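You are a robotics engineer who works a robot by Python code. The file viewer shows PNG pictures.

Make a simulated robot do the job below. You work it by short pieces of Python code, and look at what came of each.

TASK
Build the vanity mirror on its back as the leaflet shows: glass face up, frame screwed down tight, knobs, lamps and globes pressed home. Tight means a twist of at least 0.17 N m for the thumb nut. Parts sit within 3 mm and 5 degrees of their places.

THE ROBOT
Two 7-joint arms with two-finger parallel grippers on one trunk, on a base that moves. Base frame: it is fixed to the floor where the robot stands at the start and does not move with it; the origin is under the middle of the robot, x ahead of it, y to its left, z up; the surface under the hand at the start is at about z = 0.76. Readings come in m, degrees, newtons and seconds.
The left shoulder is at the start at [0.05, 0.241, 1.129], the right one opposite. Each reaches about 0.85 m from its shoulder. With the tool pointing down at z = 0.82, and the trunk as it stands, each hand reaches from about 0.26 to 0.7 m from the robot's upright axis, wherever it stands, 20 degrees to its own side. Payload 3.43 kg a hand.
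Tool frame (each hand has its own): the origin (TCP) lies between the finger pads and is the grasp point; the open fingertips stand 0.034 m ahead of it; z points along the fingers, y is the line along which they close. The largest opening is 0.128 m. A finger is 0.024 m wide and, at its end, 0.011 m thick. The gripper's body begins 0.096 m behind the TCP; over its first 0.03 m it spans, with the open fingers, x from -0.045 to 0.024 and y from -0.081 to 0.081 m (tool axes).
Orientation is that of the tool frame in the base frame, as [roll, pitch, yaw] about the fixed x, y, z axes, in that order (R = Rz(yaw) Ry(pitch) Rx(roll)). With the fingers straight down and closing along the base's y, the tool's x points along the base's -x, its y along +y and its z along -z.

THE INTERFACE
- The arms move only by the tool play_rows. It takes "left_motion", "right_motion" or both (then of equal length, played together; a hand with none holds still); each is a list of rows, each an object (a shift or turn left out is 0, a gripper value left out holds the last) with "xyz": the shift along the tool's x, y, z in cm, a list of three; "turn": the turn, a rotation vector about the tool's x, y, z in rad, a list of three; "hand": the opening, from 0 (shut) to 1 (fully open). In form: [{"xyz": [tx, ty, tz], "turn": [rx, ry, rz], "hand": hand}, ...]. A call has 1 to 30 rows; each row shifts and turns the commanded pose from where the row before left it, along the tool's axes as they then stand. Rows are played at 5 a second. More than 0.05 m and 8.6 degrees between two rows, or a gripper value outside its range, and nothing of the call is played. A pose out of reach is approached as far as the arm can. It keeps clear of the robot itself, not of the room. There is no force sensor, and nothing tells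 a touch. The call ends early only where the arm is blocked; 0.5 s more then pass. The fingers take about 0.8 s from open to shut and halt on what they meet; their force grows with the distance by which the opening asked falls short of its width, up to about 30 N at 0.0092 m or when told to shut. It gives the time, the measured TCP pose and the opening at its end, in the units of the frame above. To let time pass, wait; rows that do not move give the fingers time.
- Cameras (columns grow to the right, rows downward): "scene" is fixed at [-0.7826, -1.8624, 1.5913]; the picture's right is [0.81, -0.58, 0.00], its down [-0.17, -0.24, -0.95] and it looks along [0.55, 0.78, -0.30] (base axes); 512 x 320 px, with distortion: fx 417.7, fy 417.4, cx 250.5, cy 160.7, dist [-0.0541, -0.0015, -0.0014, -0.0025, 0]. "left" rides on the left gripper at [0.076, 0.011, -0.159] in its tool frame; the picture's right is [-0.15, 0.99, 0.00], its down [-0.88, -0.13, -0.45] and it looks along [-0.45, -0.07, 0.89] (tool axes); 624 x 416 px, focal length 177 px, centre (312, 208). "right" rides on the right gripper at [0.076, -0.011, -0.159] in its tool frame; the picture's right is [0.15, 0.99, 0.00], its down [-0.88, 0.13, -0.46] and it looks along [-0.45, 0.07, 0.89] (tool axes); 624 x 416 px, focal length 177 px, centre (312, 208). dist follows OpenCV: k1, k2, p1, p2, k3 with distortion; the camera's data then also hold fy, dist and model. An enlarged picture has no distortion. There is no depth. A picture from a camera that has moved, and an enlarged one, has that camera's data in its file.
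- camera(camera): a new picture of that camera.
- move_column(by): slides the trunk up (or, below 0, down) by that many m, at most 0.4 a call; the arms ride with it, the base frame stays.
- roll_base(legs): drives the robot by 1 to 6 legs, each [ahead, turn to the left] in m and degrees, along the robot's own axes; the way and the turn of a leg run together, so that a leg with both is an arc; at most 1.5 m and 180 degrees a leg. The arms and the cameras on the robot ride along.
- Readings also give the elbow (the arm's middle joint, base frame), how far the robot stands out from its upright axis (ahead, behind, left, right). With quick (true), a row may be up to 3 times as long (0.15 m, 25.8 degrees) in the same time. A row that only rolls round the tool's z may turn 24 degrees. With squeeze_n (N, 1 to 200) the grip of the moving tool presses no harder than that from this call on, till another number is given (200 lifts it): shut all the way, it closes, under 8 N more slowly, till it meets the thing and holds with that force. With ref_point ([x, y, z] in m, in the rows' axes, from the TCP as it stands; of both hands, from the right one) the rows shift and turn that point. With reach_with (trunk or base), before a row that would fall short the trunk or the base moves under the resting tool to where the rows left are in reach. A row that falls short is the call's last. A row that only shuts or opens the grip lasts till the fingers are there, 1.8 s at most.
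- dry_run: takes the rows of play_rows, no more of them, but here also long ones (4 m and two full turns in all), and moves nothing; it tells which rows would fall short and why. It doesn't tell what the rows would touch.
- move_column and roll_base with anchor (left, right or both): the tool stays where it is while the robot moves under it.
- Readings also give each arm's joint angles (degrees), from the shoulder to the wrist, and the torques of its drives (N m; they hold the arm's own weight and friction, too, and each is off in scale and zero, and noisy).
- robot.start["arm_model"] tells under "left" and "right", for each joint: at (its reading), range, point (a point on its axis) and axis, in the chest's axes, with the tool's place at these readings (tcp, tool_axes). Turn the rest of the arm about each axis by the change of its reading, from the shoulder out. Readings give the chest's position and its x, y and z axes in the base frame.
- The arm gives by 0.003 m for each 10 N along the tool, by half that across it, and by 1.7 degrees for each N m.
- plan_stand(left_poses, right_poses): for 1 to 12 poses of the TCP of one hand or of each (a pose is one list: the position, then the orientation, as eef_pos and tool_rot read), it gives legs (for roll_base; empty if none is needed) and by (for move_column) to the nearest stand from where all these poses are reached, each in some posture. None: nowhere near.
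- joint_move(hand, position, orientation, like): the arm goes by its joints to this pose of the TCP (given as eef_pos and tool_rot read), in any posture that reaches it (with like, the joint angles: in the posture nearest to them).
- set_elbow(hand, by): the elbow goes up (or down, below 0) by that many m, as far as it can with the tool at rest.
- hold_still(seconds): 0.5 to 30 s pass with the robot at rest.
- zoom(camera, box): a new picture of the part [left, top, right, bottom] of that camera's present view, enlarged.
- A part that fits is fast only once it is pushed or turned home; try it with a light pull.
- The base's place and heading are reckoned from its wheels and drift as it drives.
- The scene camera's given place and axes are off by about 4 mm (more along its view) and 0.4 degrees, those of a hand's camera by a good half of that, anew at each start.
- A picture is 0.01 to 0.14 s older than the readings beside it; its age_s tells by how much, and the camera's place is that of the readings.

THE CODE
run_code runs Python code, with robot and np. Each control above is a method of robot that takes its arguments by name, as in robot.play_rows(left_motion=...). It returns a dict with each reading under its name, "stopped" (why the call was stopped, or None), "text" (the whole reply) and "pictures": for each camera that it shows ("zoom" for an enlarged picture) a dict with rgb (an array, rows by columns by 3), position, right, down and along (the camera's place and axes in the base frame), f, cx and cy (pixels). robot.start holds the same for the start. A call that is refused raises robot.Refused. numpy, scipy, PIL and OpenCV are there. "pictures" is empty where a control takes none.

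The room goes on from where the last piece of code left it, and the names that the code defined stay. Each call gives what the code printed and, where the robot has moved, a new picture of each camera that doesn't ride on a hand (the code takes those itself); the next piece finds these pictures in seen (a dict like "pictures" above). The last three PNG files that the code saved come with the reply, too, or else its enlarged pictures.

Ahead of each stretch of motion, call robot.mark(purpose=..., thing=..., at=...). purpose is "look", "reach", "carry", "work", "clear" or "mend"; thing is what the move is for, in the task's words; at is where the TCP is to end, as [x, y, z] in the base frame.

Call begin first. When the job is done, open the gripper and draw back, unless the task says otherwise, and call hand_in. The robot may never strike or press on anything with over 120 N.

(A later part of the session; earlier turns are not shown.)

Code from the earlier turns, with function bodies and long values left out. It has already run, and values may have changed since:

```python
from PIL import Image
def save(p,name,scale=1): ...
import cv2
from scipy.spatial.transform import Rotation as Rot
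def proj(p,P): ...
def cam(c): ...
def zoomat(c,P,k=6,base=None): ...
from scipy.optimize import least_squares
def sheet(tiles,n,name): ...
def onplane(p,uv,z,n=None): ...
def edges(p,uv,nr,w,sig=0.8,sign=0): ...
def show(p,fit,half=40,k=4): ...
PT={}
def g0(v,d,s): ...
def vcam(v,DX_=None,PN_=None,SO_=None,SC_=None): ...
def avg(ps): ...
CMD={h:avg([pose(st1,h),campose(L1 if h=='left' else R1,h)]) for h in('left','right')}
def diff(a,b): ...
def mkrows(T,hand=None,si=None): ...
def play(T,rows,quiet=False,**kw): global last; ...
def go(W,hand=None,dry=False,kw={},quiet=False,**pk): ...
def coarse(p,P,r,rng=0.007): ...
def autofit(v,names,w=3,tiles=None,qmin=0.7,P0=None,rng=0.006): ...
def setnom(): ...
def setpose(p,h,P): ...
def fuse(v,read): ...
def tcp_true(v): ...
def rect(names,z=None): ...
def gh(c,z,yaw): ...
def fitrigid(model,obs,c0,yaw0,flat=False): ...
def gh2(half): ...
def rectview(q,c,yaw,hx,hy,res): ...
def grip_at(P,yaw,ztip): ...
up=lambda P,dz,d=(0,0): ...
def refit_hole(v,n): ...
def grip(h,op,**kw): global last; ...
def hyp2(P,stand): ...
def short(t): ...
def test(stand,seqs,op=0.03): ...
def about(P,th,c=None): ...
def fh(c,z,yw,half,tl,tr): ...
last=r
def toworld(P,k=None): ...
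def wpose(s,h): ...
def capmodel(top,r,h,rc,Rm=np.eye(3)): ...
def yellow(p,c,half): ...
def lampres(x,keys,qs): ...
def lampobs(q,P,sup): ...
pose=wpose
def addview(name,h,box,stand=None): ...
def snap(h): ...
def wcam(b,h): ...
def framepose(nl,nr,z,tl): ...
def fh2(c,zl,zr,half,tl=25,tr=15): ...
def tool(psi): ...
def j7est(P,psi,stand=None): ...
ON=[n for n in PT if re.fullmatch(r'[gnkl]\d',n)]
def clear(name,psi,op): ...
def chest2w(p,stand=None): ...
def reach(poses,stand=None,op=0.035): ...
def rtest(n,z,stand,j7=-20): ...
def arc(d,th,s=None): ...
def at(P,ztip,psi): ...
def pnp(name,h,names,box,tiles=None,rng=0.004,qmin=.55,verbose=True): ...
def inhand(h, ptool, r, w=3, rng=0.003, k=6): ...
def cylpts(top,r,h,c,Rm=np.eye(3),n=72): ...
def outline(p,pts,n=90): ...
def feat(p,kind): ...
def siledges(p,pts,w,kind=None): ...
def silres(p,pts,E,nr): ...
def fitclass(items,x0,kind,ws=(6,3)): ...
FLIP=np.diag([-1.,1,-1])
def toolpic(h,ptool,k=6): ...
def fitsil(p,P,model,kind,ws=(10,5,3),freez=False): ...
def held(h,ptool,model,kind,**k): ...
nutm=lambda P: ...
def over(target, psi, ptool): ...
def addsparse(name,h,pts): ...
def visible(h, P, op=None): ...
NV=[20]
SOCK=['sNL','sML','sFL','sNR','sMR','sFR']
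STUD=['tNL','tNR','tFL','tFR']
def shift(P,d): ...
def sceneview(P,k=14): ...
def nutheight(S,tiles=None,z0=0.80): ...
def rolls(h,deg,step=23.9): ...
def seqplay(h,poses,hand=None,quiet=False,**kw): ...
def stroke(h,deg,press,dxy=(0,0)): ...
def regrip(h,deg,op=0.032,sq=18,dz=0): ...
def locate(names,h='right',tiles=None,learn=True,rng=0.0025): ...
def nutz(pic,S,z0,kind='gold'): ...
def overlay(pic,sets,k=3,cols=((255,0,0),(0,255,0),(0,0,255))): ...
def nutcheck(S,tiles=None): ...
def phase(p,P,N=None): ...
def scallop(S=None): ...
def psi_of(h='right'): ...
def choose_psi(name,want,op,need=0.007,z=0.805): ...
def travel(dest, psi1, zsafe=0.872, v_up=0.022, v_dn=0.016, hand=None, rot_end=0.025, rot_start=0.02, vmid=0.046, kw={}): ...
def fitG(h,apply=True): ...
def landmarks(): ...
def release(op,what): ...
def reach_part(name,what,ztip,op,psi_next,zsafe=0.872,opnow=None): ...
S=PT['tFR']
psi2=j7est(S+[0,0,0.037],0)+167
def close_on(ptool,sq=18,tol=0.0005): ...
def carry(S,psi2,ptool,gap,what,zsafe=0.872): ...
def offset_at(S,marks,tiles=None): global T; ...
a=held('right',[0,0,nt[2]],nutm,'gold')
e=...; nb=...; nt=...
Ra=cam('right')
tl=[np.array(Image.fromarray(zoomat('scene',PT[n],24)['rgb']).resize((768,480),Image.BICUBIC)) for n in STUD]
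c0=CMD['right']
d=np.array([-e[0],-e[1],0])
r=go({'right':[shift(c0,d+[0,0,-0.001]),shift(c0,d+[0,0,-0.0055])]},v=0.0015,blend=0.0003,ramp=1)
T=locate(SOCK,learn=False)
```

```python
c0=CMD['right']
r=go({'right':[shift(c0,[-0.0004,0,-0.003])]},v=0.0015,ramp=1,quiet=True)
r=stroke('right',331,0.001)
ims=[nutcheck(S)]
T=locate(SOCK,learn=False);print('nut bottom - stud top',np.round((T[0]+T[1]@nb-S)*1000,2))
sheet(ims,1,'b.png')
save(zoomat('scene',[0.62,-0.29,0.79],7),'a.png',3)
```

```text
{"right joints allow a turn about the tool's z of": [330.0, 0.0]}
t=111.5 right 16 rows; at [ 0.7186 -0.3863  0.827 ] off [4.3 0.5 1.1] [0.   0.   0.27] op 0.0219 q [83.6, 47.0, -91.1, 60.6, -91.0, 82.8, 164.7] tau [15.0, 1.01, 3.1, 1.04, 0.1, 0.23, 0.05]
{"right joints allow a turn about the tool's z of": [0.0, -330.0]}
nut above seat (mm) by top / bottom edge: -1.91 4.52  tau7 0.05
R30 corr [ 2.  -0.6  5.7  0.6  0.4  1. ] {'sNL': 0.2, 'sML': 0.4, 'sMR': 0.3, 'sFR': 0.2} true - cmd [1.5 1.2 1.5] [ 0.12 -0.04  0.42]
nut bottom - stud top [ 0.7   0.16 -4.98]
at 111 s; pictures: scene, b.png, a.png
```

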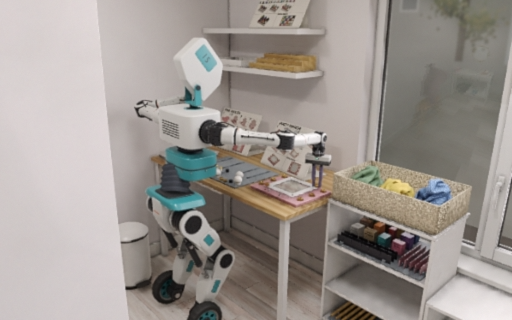

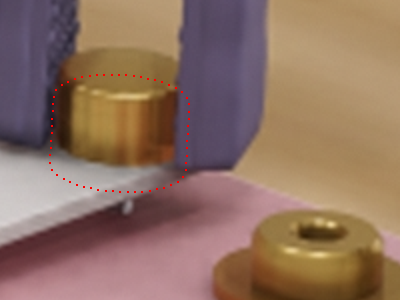

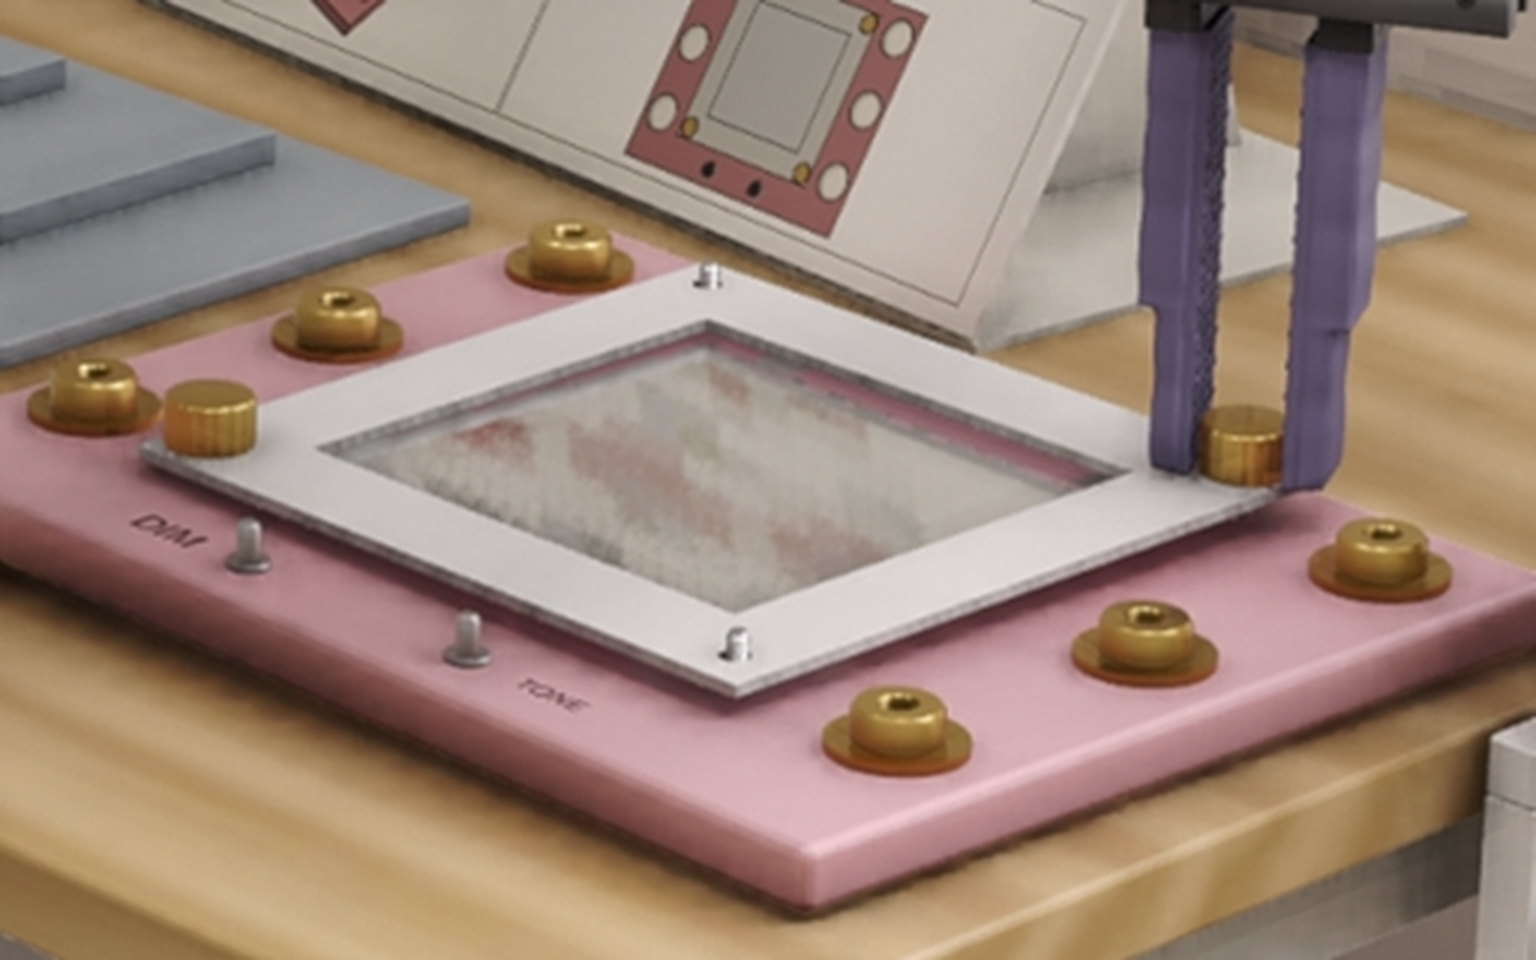

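```python
b=held('right',nt,nutm,'gold',freez=True)
q=vcam('R%d'%NV[0]);p=b['pic'];zz=dict(q,rgb=p['rgb'],f=p['f'],cx=p['cx'],cy=p['cy'])
ft=fitsil(zz,np.r_[S[:2],0.805],nutm,'gold',freez=True);print('free fit',(ft['P']-S-[0,0,0.0135])*1000,'on axis',(nutz(zz,S,0.805)-0.0135-S[2])*1000)
qs_=sceneview(S+[0,-0.02,0],20)
overlay(qs_,[nutm(np.r_[S[:2],S[2]-0.005+0.0135]),cylpts(PT['sFR'],0.0115,0.009,0.001),cylpts(PT['sMR'],0.0115,0.009,0.001)]).save('b.png')
save(p,'a.png',2)
```

```text
in hand [ 0.94 -0.04 22.09] q 0.86
free fit [ 0.3763 -0.1162 -3.9022] on axis -3.313752418301008
at 111 s; pictures: b.png, a.png
```

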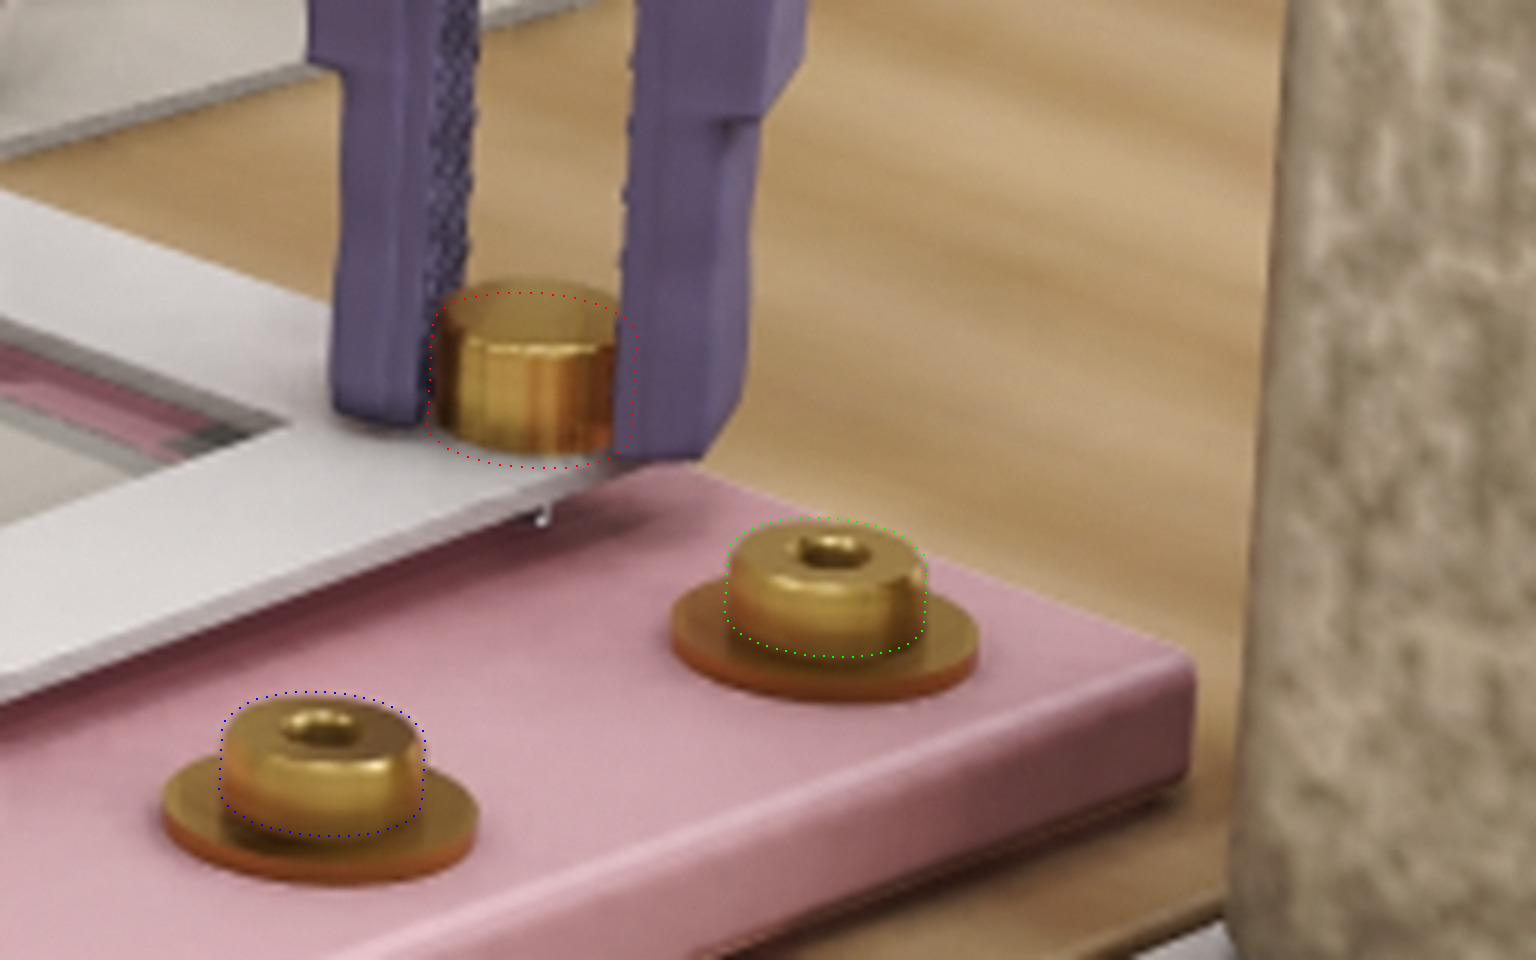

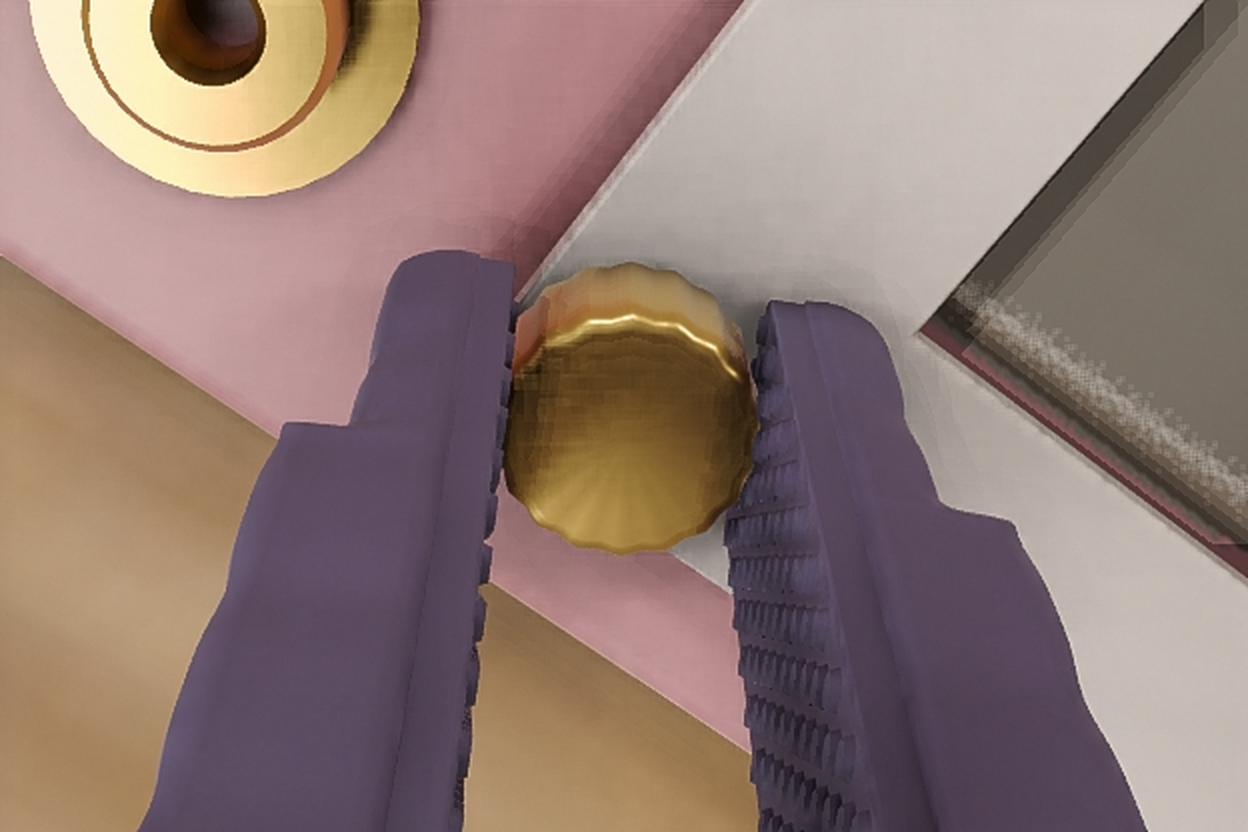

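```python
def nutv(S,k=20,dy=-0.02):
    q=sceneview(S+[0,dy,0],k);d=q['along']*[1,1,0];d/=np.linalg.norm(d);P=np.r_[S[:2],0.7873]-d*0.0118
    uv=proj(q,P+np.linspace(-0.003,0.003,9)[:,None]*q['right']);sc_=np.linalg.norm(proj(q,P+[0,0,0.001])-proj(q,P))
    E,g=edges(feat(q,'gold'),uv-[0,3*sc_],np.tile([0,1.],(9,1)),5*sc_,sign=-1);hgt=float(np.median(uv[:,1]-E[:,1])/sc_)
    print('nut bottom above seat %.2f mm; tau7 %.2f; yaw off %.2f'%(hgt,last['right_joint torques'][6],diff(CMD['right'],pose(last,'right'))[1][2]))
    c=proj(q,S).astype(int)*2;return np.array(overlay(q,[nutm(np.r_[S[:2],0.7873+0.0135])],2))[max(c[1]-150,0):,max(c[0]-200,0):][:300,:400],hgt
i0,h0=nutv(S)
r=go({'right':[shift(CMD['right'],[0,0,0.0032])]},v=0.0016,ramp=1)
i1,h1=nutv(S);sheet([i0,i1],2,'a.png')
```

```text
nut bottom above seat 4.72 mm; tau7 0.05; yaw off 0.27
t=112.5 right 4 rows; at [ 0.7177 -0.3863  0.831 ] off [3.4 0.5 1.9] [0.   0.   0.37] op 0.0219 q [83.8, 47.1, -91.1, 60.9, -90.9, 83.0, 164.7] tau [15.75, 1.8, 3.63, 0.95, 0.19, 0.27, -0.05]
{"right joints allow a turn about the tool's z of": [0.0, -330.0]}
nut bottom above seat 6.81 mm; tau7 -0.05; yaw off 0.37
at 113 s; pictures: scene, a.png
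```

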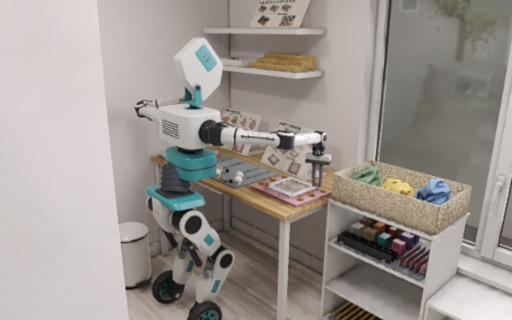

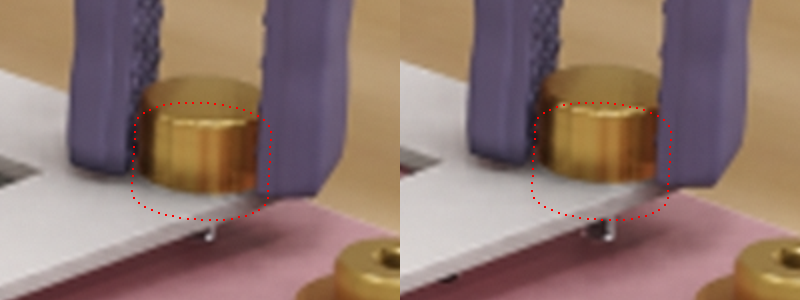

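```python
def nutpos(S,marks):
    global T,b
    T=locate(marks,learn=False);b=held('right',nt,nutm,'gold',freez=True)
    q=vcam('R%d'%NV[0]);p=b['pic'];zz=dict(q,rgb=p['rgb'],f=p['f'],cx=p['cx'],cy=p['cy']);qs_=sceneview(S+[0,-0.02,0],20)
    P=T[0]+T[1]@b['tool']
    for w in(6,3,2):
        E1,n1=siledges(zz,nutm(P),w,'gold');E2,n2=siledges(qs_,nutm(P),w+2,'gold');m=n2[:,1]>-0.3;E2,n2=E2[m],n2[m]
        s=least_squares(lambda x:np.r_[silres(zz,nutm(x),E1,n1),silres(qs_,nutm(x),E2,n2)],P,loss='cauchy',x_scale=1e-3);P=s.x
    e=P-S-[0,0,0.0135];print('nut bottom - stud top (both cameras)',np.round(e*1000,2),'in tool',np.round(T[1].T@(P-T[0])*1000,2));return e,T[1].T@(P-T[0])
e,ntl=nutpos(S,SOCK)
print(last['text'])
```

```text
R31 corr [ 1.2 -0.4  2.3  0.4  0.9 -0.3] {'sNL': 0.1, 'sML': 0.2, 'sMR': 0.2, 'sFR': 0.2} true - cmd [1.3 1.3 0.4] [ 0.06 -0.03  0.26]
in hand [ 0.93 -0.06 22.13] q 0.86
nut bottom - stud top (both cameras) [ 0.11 -0.13 -1.67] in tool [ 1.01 -0.05 21.91]
time: 112.5
left_eef_pos: [0.377, 0.3618, 0.9694]
left_tool_rot: [-179.9, -0.1, -176.8]
left_opening: 0.0358
left_joint angles: [99.4, 93.8, -80.0, 136.5, -76.0, 103.6, -135.7]
left_joint torques: [4.13, -1.42, 7.45, -1.61, -0.05, 0.01, -0.08]
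left_elbow: [0.1453, 0.5373, 1.1293]
right_eef_pos: [0.7177, -0.3863, 0.831]
right_tool_rot: [180.0, 0.0, -147.7]
right_opening: 0.0219
right_joint angles: [83.8, 47.1, -91.1, 60.9, -90.9, 83.0, 164.7]
right_joint torques: [15.75, 1.8, 3.63, 0.95, 0.19, 0.27, -0.05]
right_elbow: [0.4289, -0.4539, 1.102]
right joints allow a turn about the tool's z of: [0.0, -330.0]
trunk travel left (down, up): [-0.298, 0.103]
robot x, y, heading: [0.1274, -0.0179, 3.4]
stands out: [0.621, 0.28, 0.615, 0.514]
chest position: [0.1272, -0.0161, 1.1268]
chest axes: [[0.9985, 0.0555, 0.0], [-0.0555, 0.9985, 0.0], [0.0, 0.0, 1.0]]
at 113 s; pictures: 784_zoom.png, 786_zoom.png, 788_zoom.png
```

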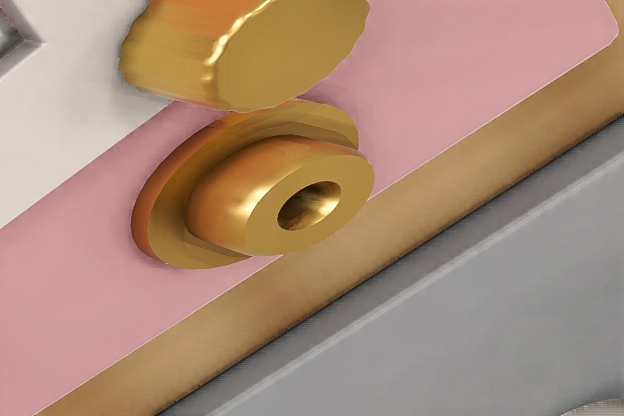

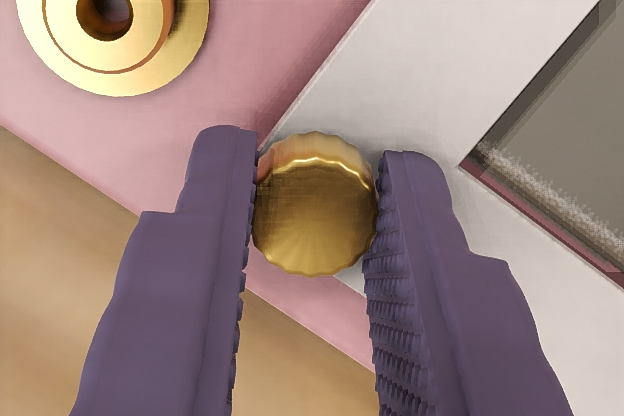

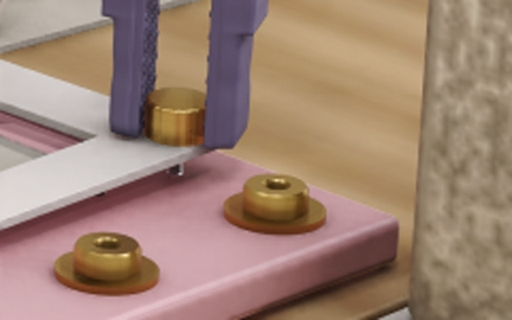

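```python
def rollplay(deg,ref=None,**kw):
    h='right';ps=rolls(h,deg)
    if ref is None: return seqplay(h,ps,**kw)
    ref=np.array([ref[0],ref[1],0.]);p,R=CMD[h];c=p+R@ref;full=[CMD[h]]+ps
    rs=[dict(turn=[0.,0.,float(Rot.from_matrix(a[1].T@b_[1]).as_rotvec()[2])]) for a,b_ in zip(full,full[1:])]
    return play({h:[(c-P[1]@ref,P[1]) for P in ps]},{h+'_motion':rs},ref_point=[float(v) for v in ref],**kw)
robot.mark(purpose='work',thing='thumb nut',at=[float(v) for v in CMD['right'][0]-[0,0,0.005]])
r=rollplay(-331,ntl)
r=go({'right':[shift(CMD['right'],[0,0,-0.005])]},v=0.0018,ramp=1)
e,ntl=nutpos(S,SOCK)
i1,h1=nutv(S);sheet([i1],1,'a.png')
```

```text
t=116.0 right 15 rows; at [ 0.7161 -0.3868  0.8308] off [1.6 0.4 1.7] [-0.08 -0.31  0.27] op 0.0219 q [85.1, 47.5, -93.1, 61.6, -89.8, 82.3, -165.8] tau [15.29, 0.3, 3.67, 0.45, 0.01, 0.07, -0.12]
{"right joints allow a turn about the tool's z of": [330.0, 0.0]}
t=117.0 right 4 rows; at [ 0.7167 -0.3876  0.8248] off [ 2.2 -0.4  0.7] [-0.19 -0.21  0.27] op 0.0224 q [84.6, 47.3, -93.1, 61.1, -89.9, 81.9, -166.0] tau [14.28, 1.76, 2.91, 1.13, 0.24, 0.12, 0.03]
{"right joints allow a turn about the tool's z of": [330.0, 0.0]}
low R32 sFL 0.26
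R32 corr [ 0.  -0.6  0.9  0.4  1.1  1.7] {'sML': 0.1, 'sMR': 0.2, 'sFR': 0.3} true - cmd [1.3 1.3 2.1] [-0.04 -0.14  0.12]
in hand [ 0.74  0.03 22.59] q 0.81
nut bottom - stud top (both cameras) [ 0.08 -0.1  -4.83] in tool [ 1.06 -0.03 21.78]
nut bottom above seat 3.67 mm; tau7 0.03; yaw off 0.27
at 117 s; pictures: scene, a.png
```

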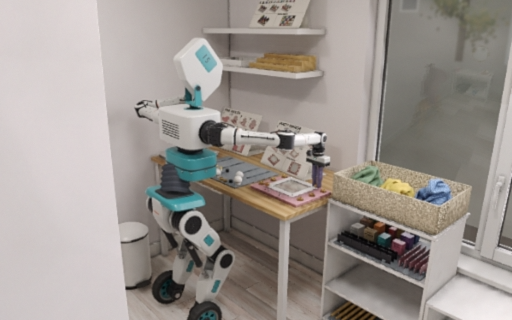

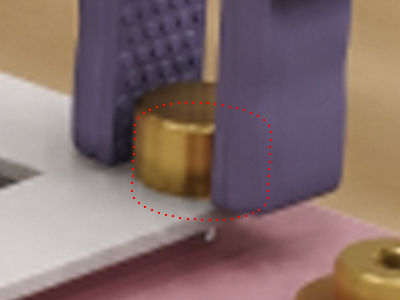

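```python
r=go({'right':[shift(CMD['right'],[0,0,-0.0012])]},v=0.0018,ramp=0,quiet=True)
r=rollplay(331,ntl)
e,ntl=nutpos(S,SOCK)
i1,h1=nutv(S);sheet([i1],1,'a.png')
save(zoomat('scene',[0.62,-0.29,0.79],7),'b.png',2.5)
```

```text
{"right joints allow a turn about the tool's z of": [330.0, 0.0]}
t=120.7 right 15 rows; at [ 0.7163 -0.387   0.8251] off [ 2.  -0.3  2.2] [-0.08 -0.05  0.17] op 0.0224 q [82.6, 47.0, -90.3, 60.7, -91.7, 82.5, 165.0] tau [13.57, 2.42, 2.99, 0.65, 0.17, 0.68, 0.06]
{"right joints allow a turn about the tool's z of": [0.0, -330.0]}
R33 corr [-0.1 -1.1  4.2  0.6  1.1  1. ] {'sNL': 0.1, 'sML': 0.2, 'sMR': 0.2, 'sFR': 0.4} true - cmd [1.4 1.5 1.9] [-0.02 -0.1   0.29]
in hand [ 1.17 -0.06 21.41] q 0.85
nut bottom - stud top (both cameras) [ 0.19  0.21 -6.28] in tool [ 1.    0.02 21.86]
nut bottom above seat 2.29 mm; tau7 0.06; yaw off 0.17
at 121 s; pictures: scene, a.png, b.png
```

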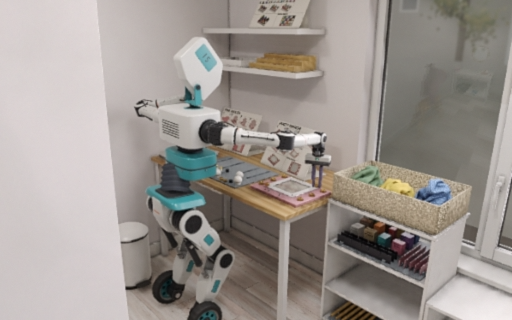

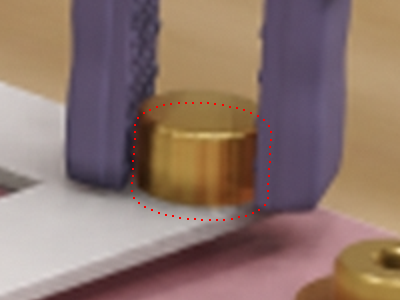

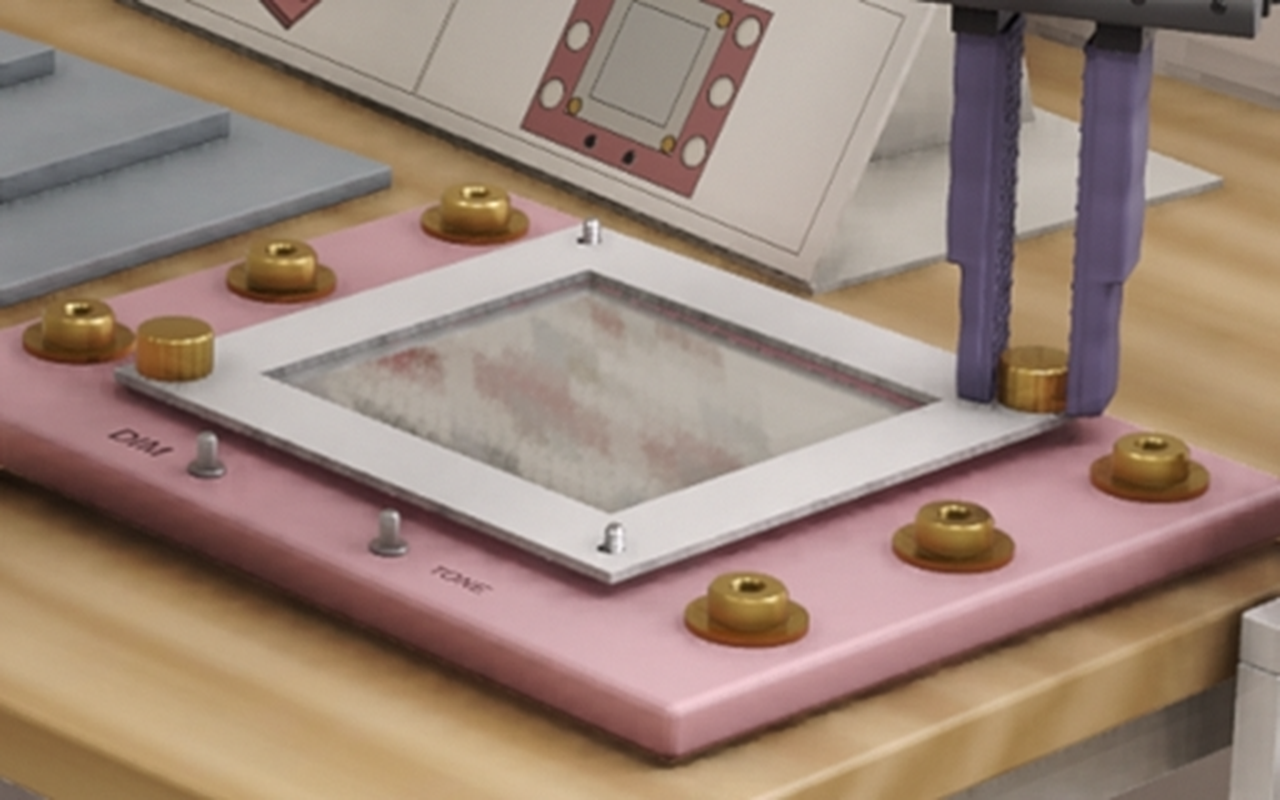

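```python
r=go({'right':[shift(CMD['right'],[0,0,0.0036])]},v=0.002,ramp=1)
i2,h2=nutv(S);sheet([i1,i2],2,'a.png')
e,ntl=nutpos(S,SOCK)
```

```text
t=121.4 right 3 rows; at [ 0.7163 -0.3871  0.8251] off [ 2.  -0.4 -1.4] [-0.17 -0.11  0.27] op 0.0224 q [82.7, 47.1, -90.3, 60.9, -91.7, 82.5, 165.1] tau [17.19, 3.95, 3.91, 0.7, -0.13, 1.24, 0.03]
{"right joints allow a turn about the tool's z of": [0.0, -330.0]}
nut bottom above seat 2.29 mm; tau7 0.03; yaw off 0.27
R34 corr [-0.3 -1.1  0.3  0.4  1.4 -1.3] {'sNL': 0.2, 'sML': 0.1, 'sMR': 0.4, 'sFR': 0.5} true - cmd [ 1.3  1.5 -1.6] [-0.05 -0.1   0.09]
in hand [ 1.2  -0.06 21.37] q 0.85
nut bottom - stud top (both cameras) [ 0.15  0.22 -6.26] in tool [ 0.97  0.02 21.92]
at 121 s; pictures: scene, a.png
```

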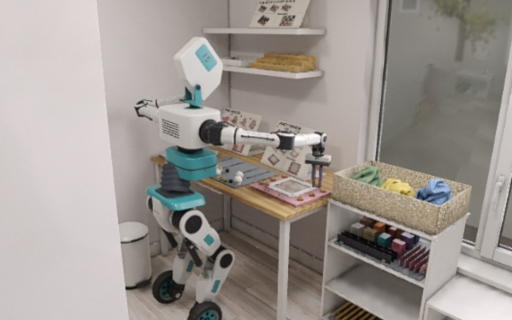

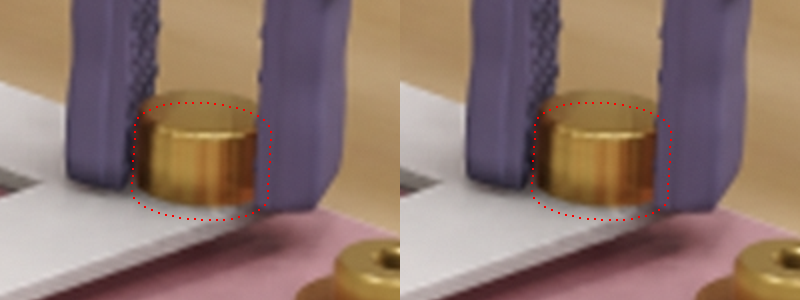

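```python
ims=[]
for k in range(2):
    r=regrip('right',331,sq=200);r=stroke('right',331,0.0008);ims.append(nutv(S)[0])
    if last['right_joint torques'][6]>0.25: break
sheet(ims,2,'a.png');save(zoomat('scene',[0.62,-0.29,0.79],7),'b.png',2.5)
```

```text
t=126.2 right 17 rows; at [ 0.7169 -0.3872  0.8283] off [ 2.6 -0.5  1.8] [ 0.01 -0.2   0.47] op 0.0229 q [83.2, 47.4, -91.0, 61.2, -91.1, 82.4, -166.4] tau [16.51, 0.67, 3.32, 1.1, 0.21, 0.03, 0.05]
{"right joints allow a turn about the tool's z of": [330.0, 0.0]}
t=129.8 right 16 rows; at [ 0.7178 -0.3876  0.826 ] off [ 3.5 -0.8  0.3] [0.08 0.05 0.37] op 0.0223 q [84.3, 47.1, -92.5, 60.7, -90.0, 82.4, 164.7] tau [15.95, 0.85, 3.87, 0.21, 0.04, -0.06, 0.03]
{"right joints allow a turn about the tool's z of": [0.0, -330.0]}
nut bottom above seat 1.39 mm; tau7 0.03; yaw off 0.37
t=134.6 right 17 rows; at [ 0.7177 -0.388   0.8262] off [ 3.4 -1.2  0.5] [ 0.01 -0.1   0.47] op 0.0224 q [84.7, 47.3, -93.0, 61.1, -89.9, 82.1, -166.3] tau [15.9, 1.69, 3.67, 0.66, -0.1, 0.08, 0.01]
{"right joints allow a turn about the tool's z of": [330.0, 0.0]}
t=138.2 right 16 rows; at [ 0.7175 -0.3867  0.8262] off [3.2 0.1 1.3] [0.08 0.05 0.17] op 0.0221 q [82.8, 47.1, -90.3, 60.8, -91.6, 82.8, 164.9] tau [16.21, 1.91, 3.59, 0.82, 0.04, -0.16, 0.05]
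{"right joints allow a turn about the tool's z of": [0.0, -330.0]}
nut bottom above seat 0.34 mm; tau7 0.05; yaw off 0.17
at 138 s; pictures: scene, a.png, b.png
```

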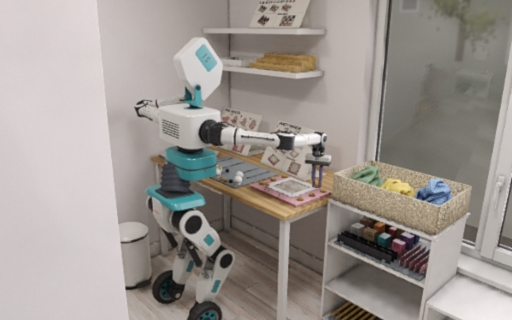

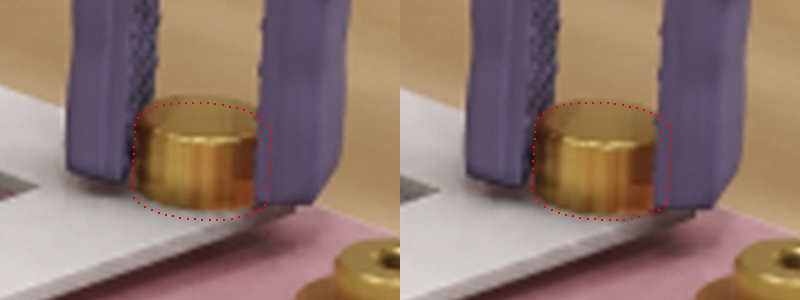

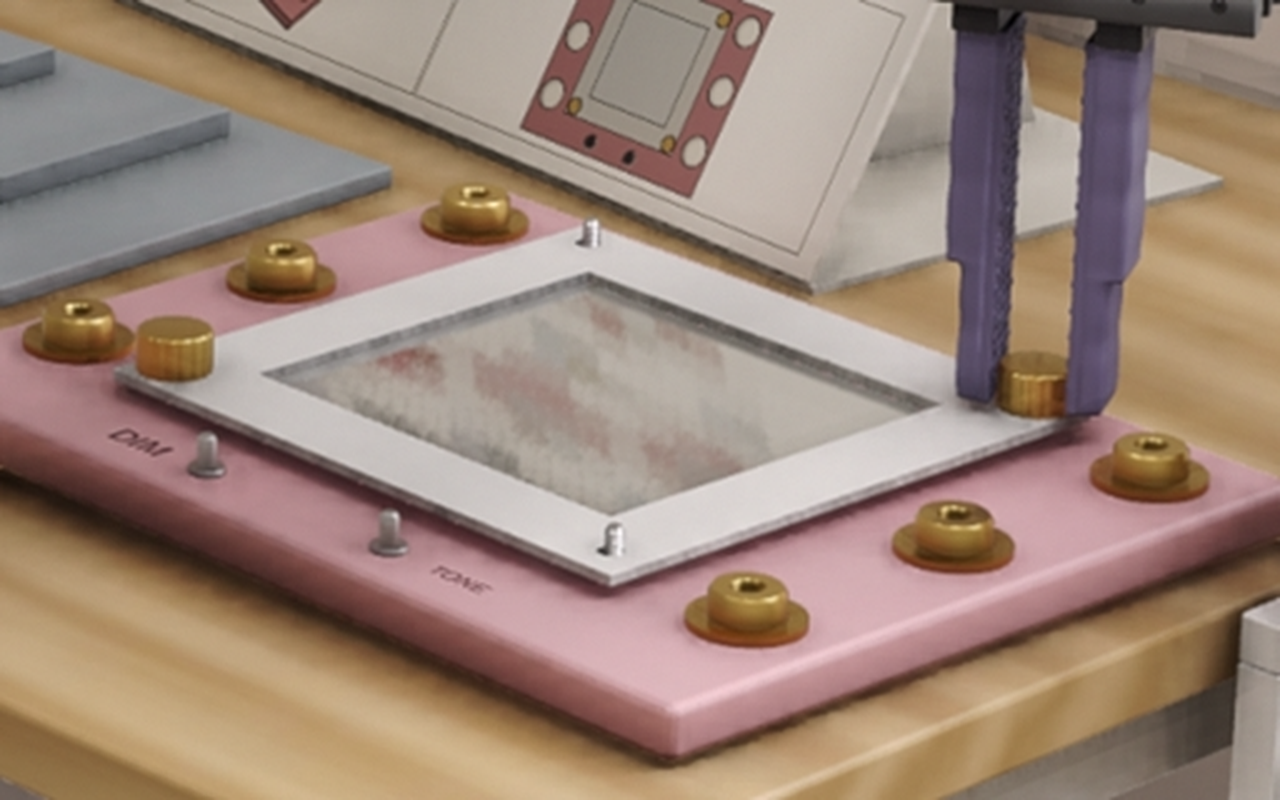

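```python
def tighten(S,first,step=45,goal=0.26):
    r=seqplay('right',rolls('right',first));im,_=nutv(S)
    while last['right_joint torques'][6]<goal and last['right_joint angles'][6]+15<167:
        r=seqplay('right',rolls('right',min(step,166-last['right_joint angles'][6])));im,_=nutv(S)
    return im
r=regrip('right',300,sq=200)
im=tighten(S,200);sheet([im],1,'a.png');save(zoomat('scene',[0.62,-0.29,0.79],7),'b.png',2.5)
```

```text
t=142.8 right 16 rows; at [ 0.7171 -0.3871  0.8264] off [ 2.8 -0.4  1.5] [-0.36 -0.26  0.27] op 0.0231 q [83.2, 47.4, -91.0, 61.3, -91.4, 82.4, -134.9] tau [16.7, 0.49, 4.07, 0.75, 0.28, -0.22, 0.07]
{"right joints allow a turn about the tool's z of": [300.0, -30.0]}
t=145.0 right 9 rows; at [ 0.717  -0.3871  0.8253] off [ 2.7 -0.4  0.4] [-0.15 -0.14  0.07] op 0.0221 q [83.3, 47.2, -91.4, 60.9, -91.1, 82.2, 64.9] tau [16.05, -1.95, 3.75, 1.53, 0.93, 0.05, 0.26]
{"right joints allow a turn about the tool's z of": [100.0, -230.0]}
nut bottom above seat -1.94 mm; tau7 0.26; yaw off 0.07
at 145 s; pictures: scene, a.png, b.png
```

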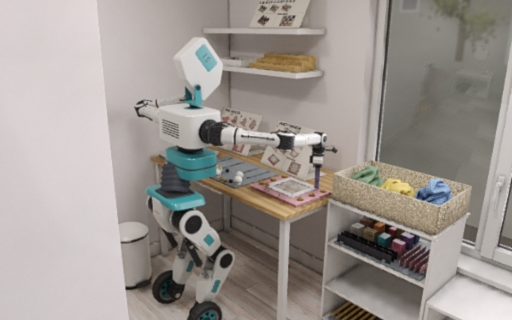

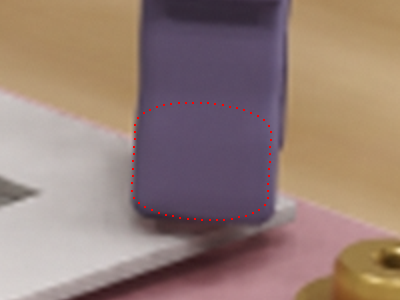

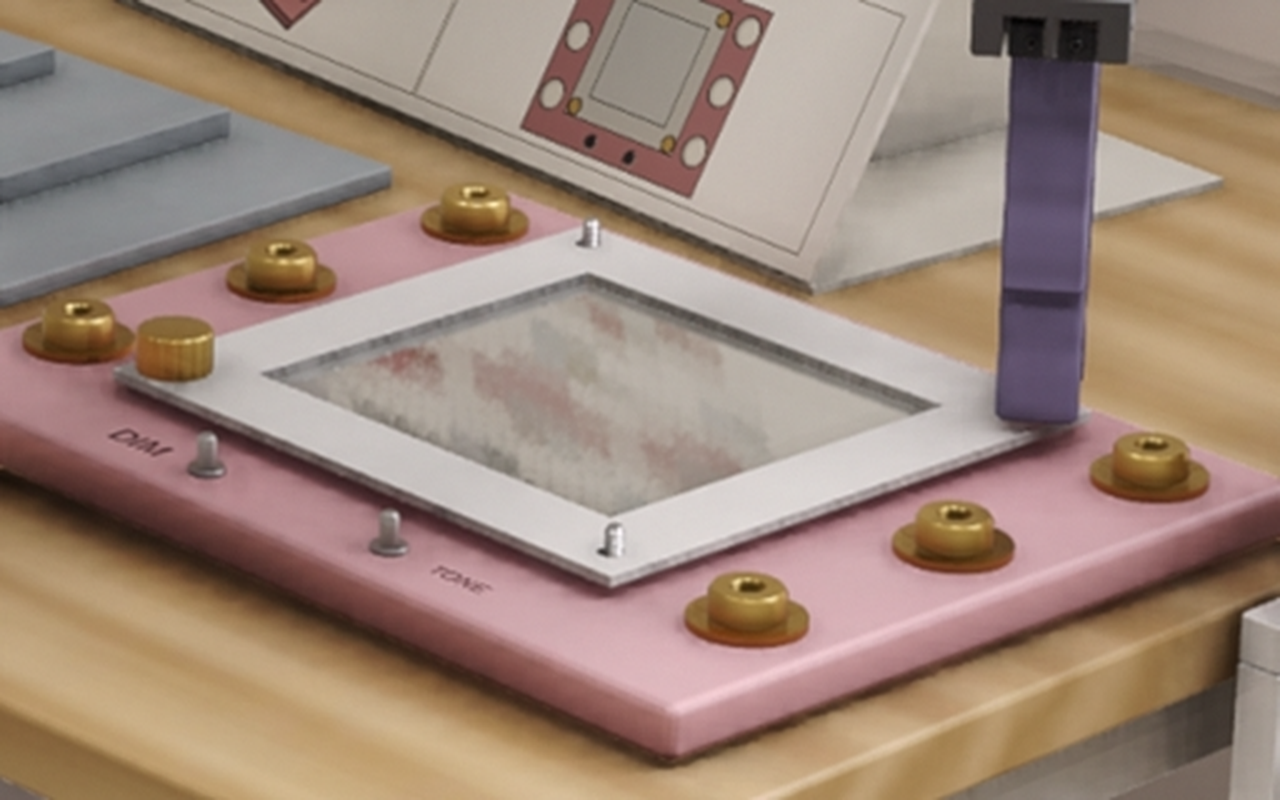

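```python
def scallop():
    p=toolpic('right',nt);P=FLIP@nt;ft=fitsil(p,P,nutm,'gold',freez=True);P=ft['P']
    th=np.radians(np.arange(-50,51,1.));out=[]
    for sg,z in((1,P[2]-0.0004),(-1,P[2]-0.0133)):
        e=sg*np.stack([np.cos(th),np.sin(th),0*th],1);C=np.r_[P[:2],z];uv=proj(p,C+0.0118*e);nr=proj(p,C+0.0128*e)-uv;nr/=np.linalg.norm(nr,axis=1,keepdims=True)
        E,g=edges(feat(p,'gold'),uv,nr,4,sign=-1);Q=onplane(p,E,z)-C;rr=np.linalg.norm(Q[:,:2],axis=1);a=np.arctan2(Q[:,1],Q[:,0]);rr=rr-np.polyval(np.polyfit(th,rr,2),th);out.append((a,rr))
    am=[np.sum(rr*np.exp(18j*a))/len(a) for a,rr in out]
    psi=np.degrees(np.arctan2(CMD['right'][1][1,0],CMD['right'][1][0,0]))
    print('knurl phase in room',[(round((np.degrees(np.angle(x))/18+psi)%20,1),round(abs(x)*2000,2)) for x in am])
scallop();r=seqplay('right',rolls('right',50));scallop();print(diff(CMD['right'],pose(last,'right')))
```

```text
knurl phase in room [(np.float64(2.5), np.float64(0.18)), (np.float64(3.3), np.float64(0.19))]
t=146.3 right 3 rows; at [ 0.7163 -0.3883  0.8248] off [ 2.  -1.6 -0.1] [-0.1   0.01  0.47] op 0.0221 q [82.7, 47.2, -90.2, 60.9, -91.8, 82.8, 114.7] tau [17.12, -0.51, 3.97, 1.24, 0.59, -0.72, 0.41]
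{"right joints allow a turn about the tool's z of": [50.0, -280.0]}
knurl phase in room [(np.float64(14.3), np.float64(0.17)), (np.float64(14.5), np.float64(0.17))]
(array([ 2. , -1.6, -0.1]), array([-0.1 ,  0.01,  0.47]))
at 146 s; pictures: scene, 854_zoom.png, 857_zoom.png
```

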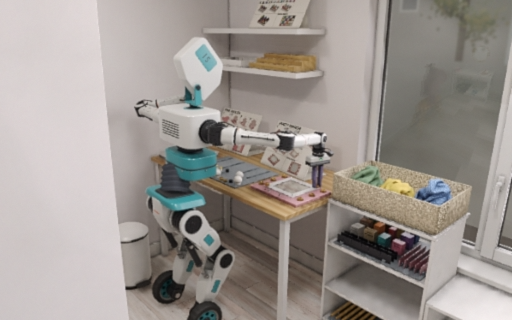

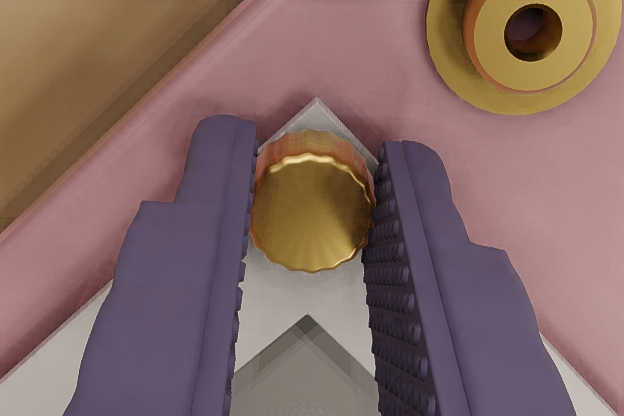

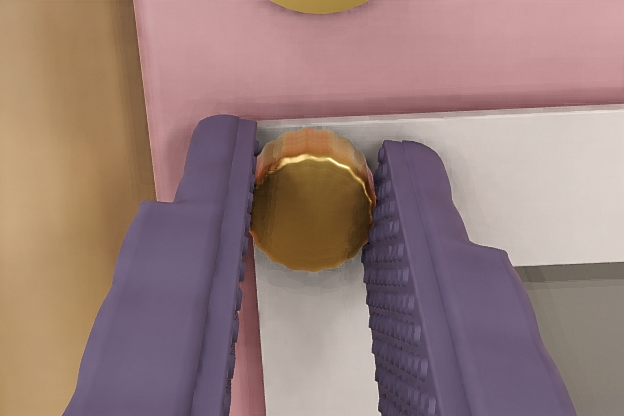

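```python
def fetch_nut(name,stud):
    global S,psi2,T,nt,nb,a,b,e
    fitG('right');S=PT[stud];psi2=j7est(S+[0,0,0.037],0)+167
    release(0.036,'thumb nut')
    r=reach_part(name,'thumb nut',0.7712,0.036,psi2)
    if not r: return False
    T=locate(landmarks());nt=T[1].T@(PT[name]-T[0]);a=held('right',nt,nutm,'gold')
    if np.abs(a['tool'][:2]).max()>0.003 or a['q']<0.5: print('check');return False
    close_on(a['tool'],200,tol=0.0003);ON.remove(name)
    a=held('right',[0,0,nt[2]],nutm,'gold');nt=a['tool'];nb=nt+[0,0,0.0135]
    r=carry(S,psi2,nb,0.003,'thumb nut')
    if not r: return False
    b=held('right',nt,nutm,'gold');nt=b['tool'];nb=nt+[0,0,0.0135]
    tl=[];e=offset_at(S,SOCK+[t for t in free_studs if t!=stud]+['g1','g2'],tl);sheet(tl+[cv2.resize(show(x['pic'],x,110,2),(208,208)) for x in(a,b)],8,'a.png');save(zoomat('scene',[0.62,-0.29,0.79],7),'b.png',2.5)
    return True
free_studs=['tNR','tFL']
print(fetch_nut('n2','tNR'))
```

```text
right G [-0.    0.01  0.07] [-0.   0.1 -0.1] rms [0.2  0.44 0.27]
t=147.2 right grip 0.0363 off [ 4.2 -0.3  0. ] [-0.1  0.   0.4] tau [15.82, 2.43, 3.56, 0.91, 0.07, 0.03, -0.08] 
psi -97 60 200 clearance 7.8
t=152.4 right 24 rows; at [0.3962 0.0575 0.8051] off [ 2.3  0.6 -0.1] [ 0.04 -0.14  0.07] op 0.0363 q [82.6, 1.1, -101.0, 110.5, -101.0, 82.4, 55.2] tau [12.57, -0.24, 4.06, 1.25, 0.11, 0.01, -0.12]
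{"right joints allow a turn about the tool's z of": [120.0, -220.0]}
R35 corr [-0.9 -0.8 -0.5 -0.3  0.3 -0.4] {'g2': 0.4, 'g3': 0.3, 'g4': 0.5, 'l1': 0.4} true - cmd [ 0.3  0.3 -0.6] [-0.06 -0.1  -0.01]
in hand [-0.39 -0.23 23.1 ] q 0.85
t=153.3 right 2 rows; at [0.3947 0.0566 0.8043] off [ 1.   0.  -0.9] [ 0.04 -0.14  0.07] op 0.0222 q [82.7, 1.3, -101.0, 110.6, -101.0, 82.3, 55.1] tau [11.76, -1.45, 4.2, 1.71, 0.05, -0.03, -0.08]
{"right joints allow a turn about the tool's z of": [120.0, -220.0]}
in hand [ 0.27  0.12 23.1 ] q 0.64
t=157.8 right 21 rows; at [ 0.5362 -0.399   0.8358] off [ 2.4 -1.6  0.5] [-0.32 -0.01  0.31] op 0.0222 q [83.9, 79.9, -93.8, 111.1, -94.7, 81.3, -164.5] tau [9.06, 2.32, 4.14, 1.64, 0.0, -0.07, 0.01]
{"right joints allow a turn about the tool's z of": [330.0, 0.0]}
in hand [ 0.38 -0.08 23.1 ] q 0.80
R36 corr [0.4 1.1 2.2 0.8 0.4 0.5] {'sNL': 0.3, 'sNR': 0.2, 'sMR': 0.2, 'g1': 0.4, 'g2': 0.3} true - cmd [1.  0.1 0.5] [-0.05  0.05  0.23]
part - target (mm) [ 0.97 -0.12  3.53] tilt [-0.05 -0.05]
True
at 158 s; pictures: scene, a.png, b.png
```

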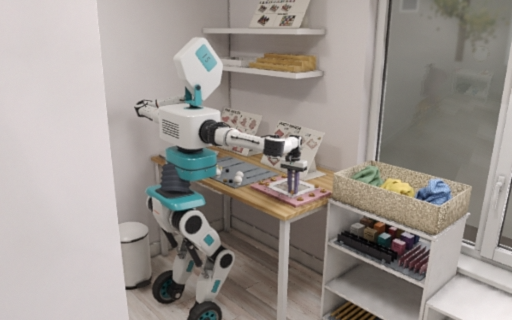

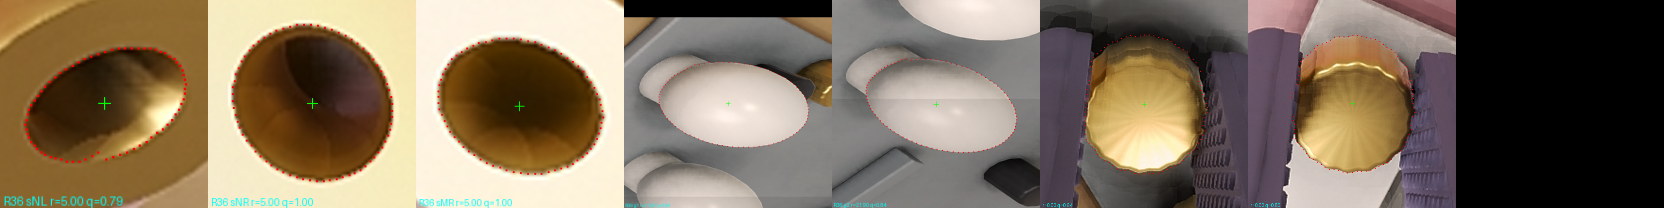

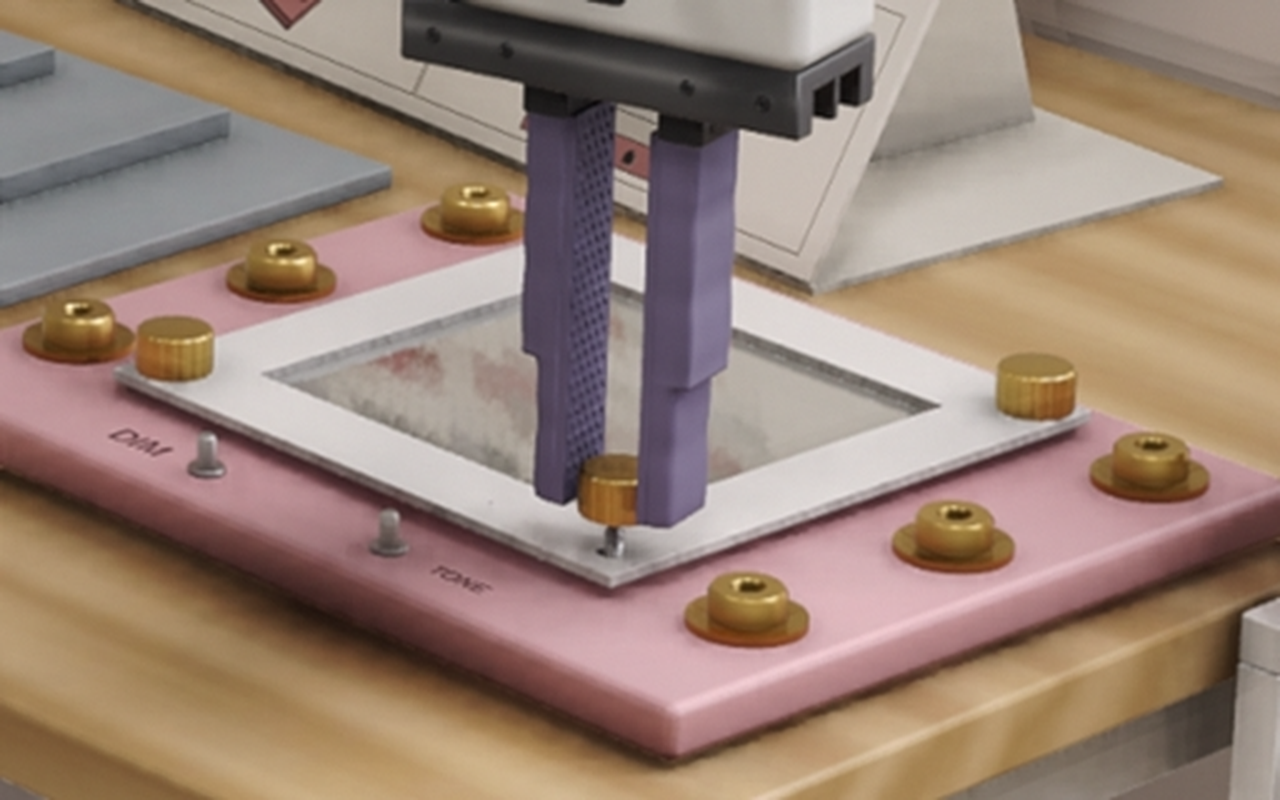

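```python
def set_and_run(S,e):
    c0=CMD['right'];d=np.array([-e[0],-e[1],0]);dz=-e[2]
    robot.mark(purpose='work',thing='thumb nut',at=[float(v) for v in c0[0]+d+[0,0,dz-0.008]])
    r=go({'right':[shift(c0,d+[0,0,dz+0.0012]),shift(c0,d+[0,0,dz-0.0063])]},v=0.0028,blend=0.0003,ramp=1)
    r=stroke('right',331,0.0007)
    im,h=nutv(S);return [im],h
ims,h=set_and_run(S,e);e2,ntl=nutpos(S,SOCK);sheet(ims,1,'a.png')
```

```text
t=159.0 right 5 rows; at [ 0.5351 -0.3986  0.8274] off [ 2.3 -1.3  1.9] [-0.22  0.03  0.11] op 0.0222 q [82.9, 79.7, -94.3, 110.9, -95.4, 80.1, -164.2] tau [6.76, -0.55, 3.59, 1.47, -0.06, -0.72, 0.04]
{"right joints allow a turn about the tool's z of": [330.0, 0.0]}
t=162.6 right 16 rows; at [ 0.5347 -0.399   0.8268] off [ 1.9 -1.8  2. ] [-0.22  0.06  0.51] op 0.0222 q [83.1, 79.6, -94.8, 110.8, -95.4, 79.8, 166.4] tau [7.49, -0.51, 3.61, 1.25, 0.06, -0.69, 0.04]
{"right joints allow a turn about the tool's z of": [0.0, -330.0]}
nut bottom above seat 1.52 mm; tau7 0.04; yaw off 0.51
R37 corr [ 0.3 -0.8  4.6  0.9  0.6  0.6] {'sNR': 1.3, 'sMR': 2.0} true - cmd [1.3 0.5 1.2] [-0.03 -0.02  0.42]
in hand [ 0.07  0.07 23.73] q 0.77
nut bottom - stud top (both cameras) [ 0.62  0.77 -7.44] in tool [-0.16  0.13 24.24]
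at 163 s; pictures: scene, a.png
```

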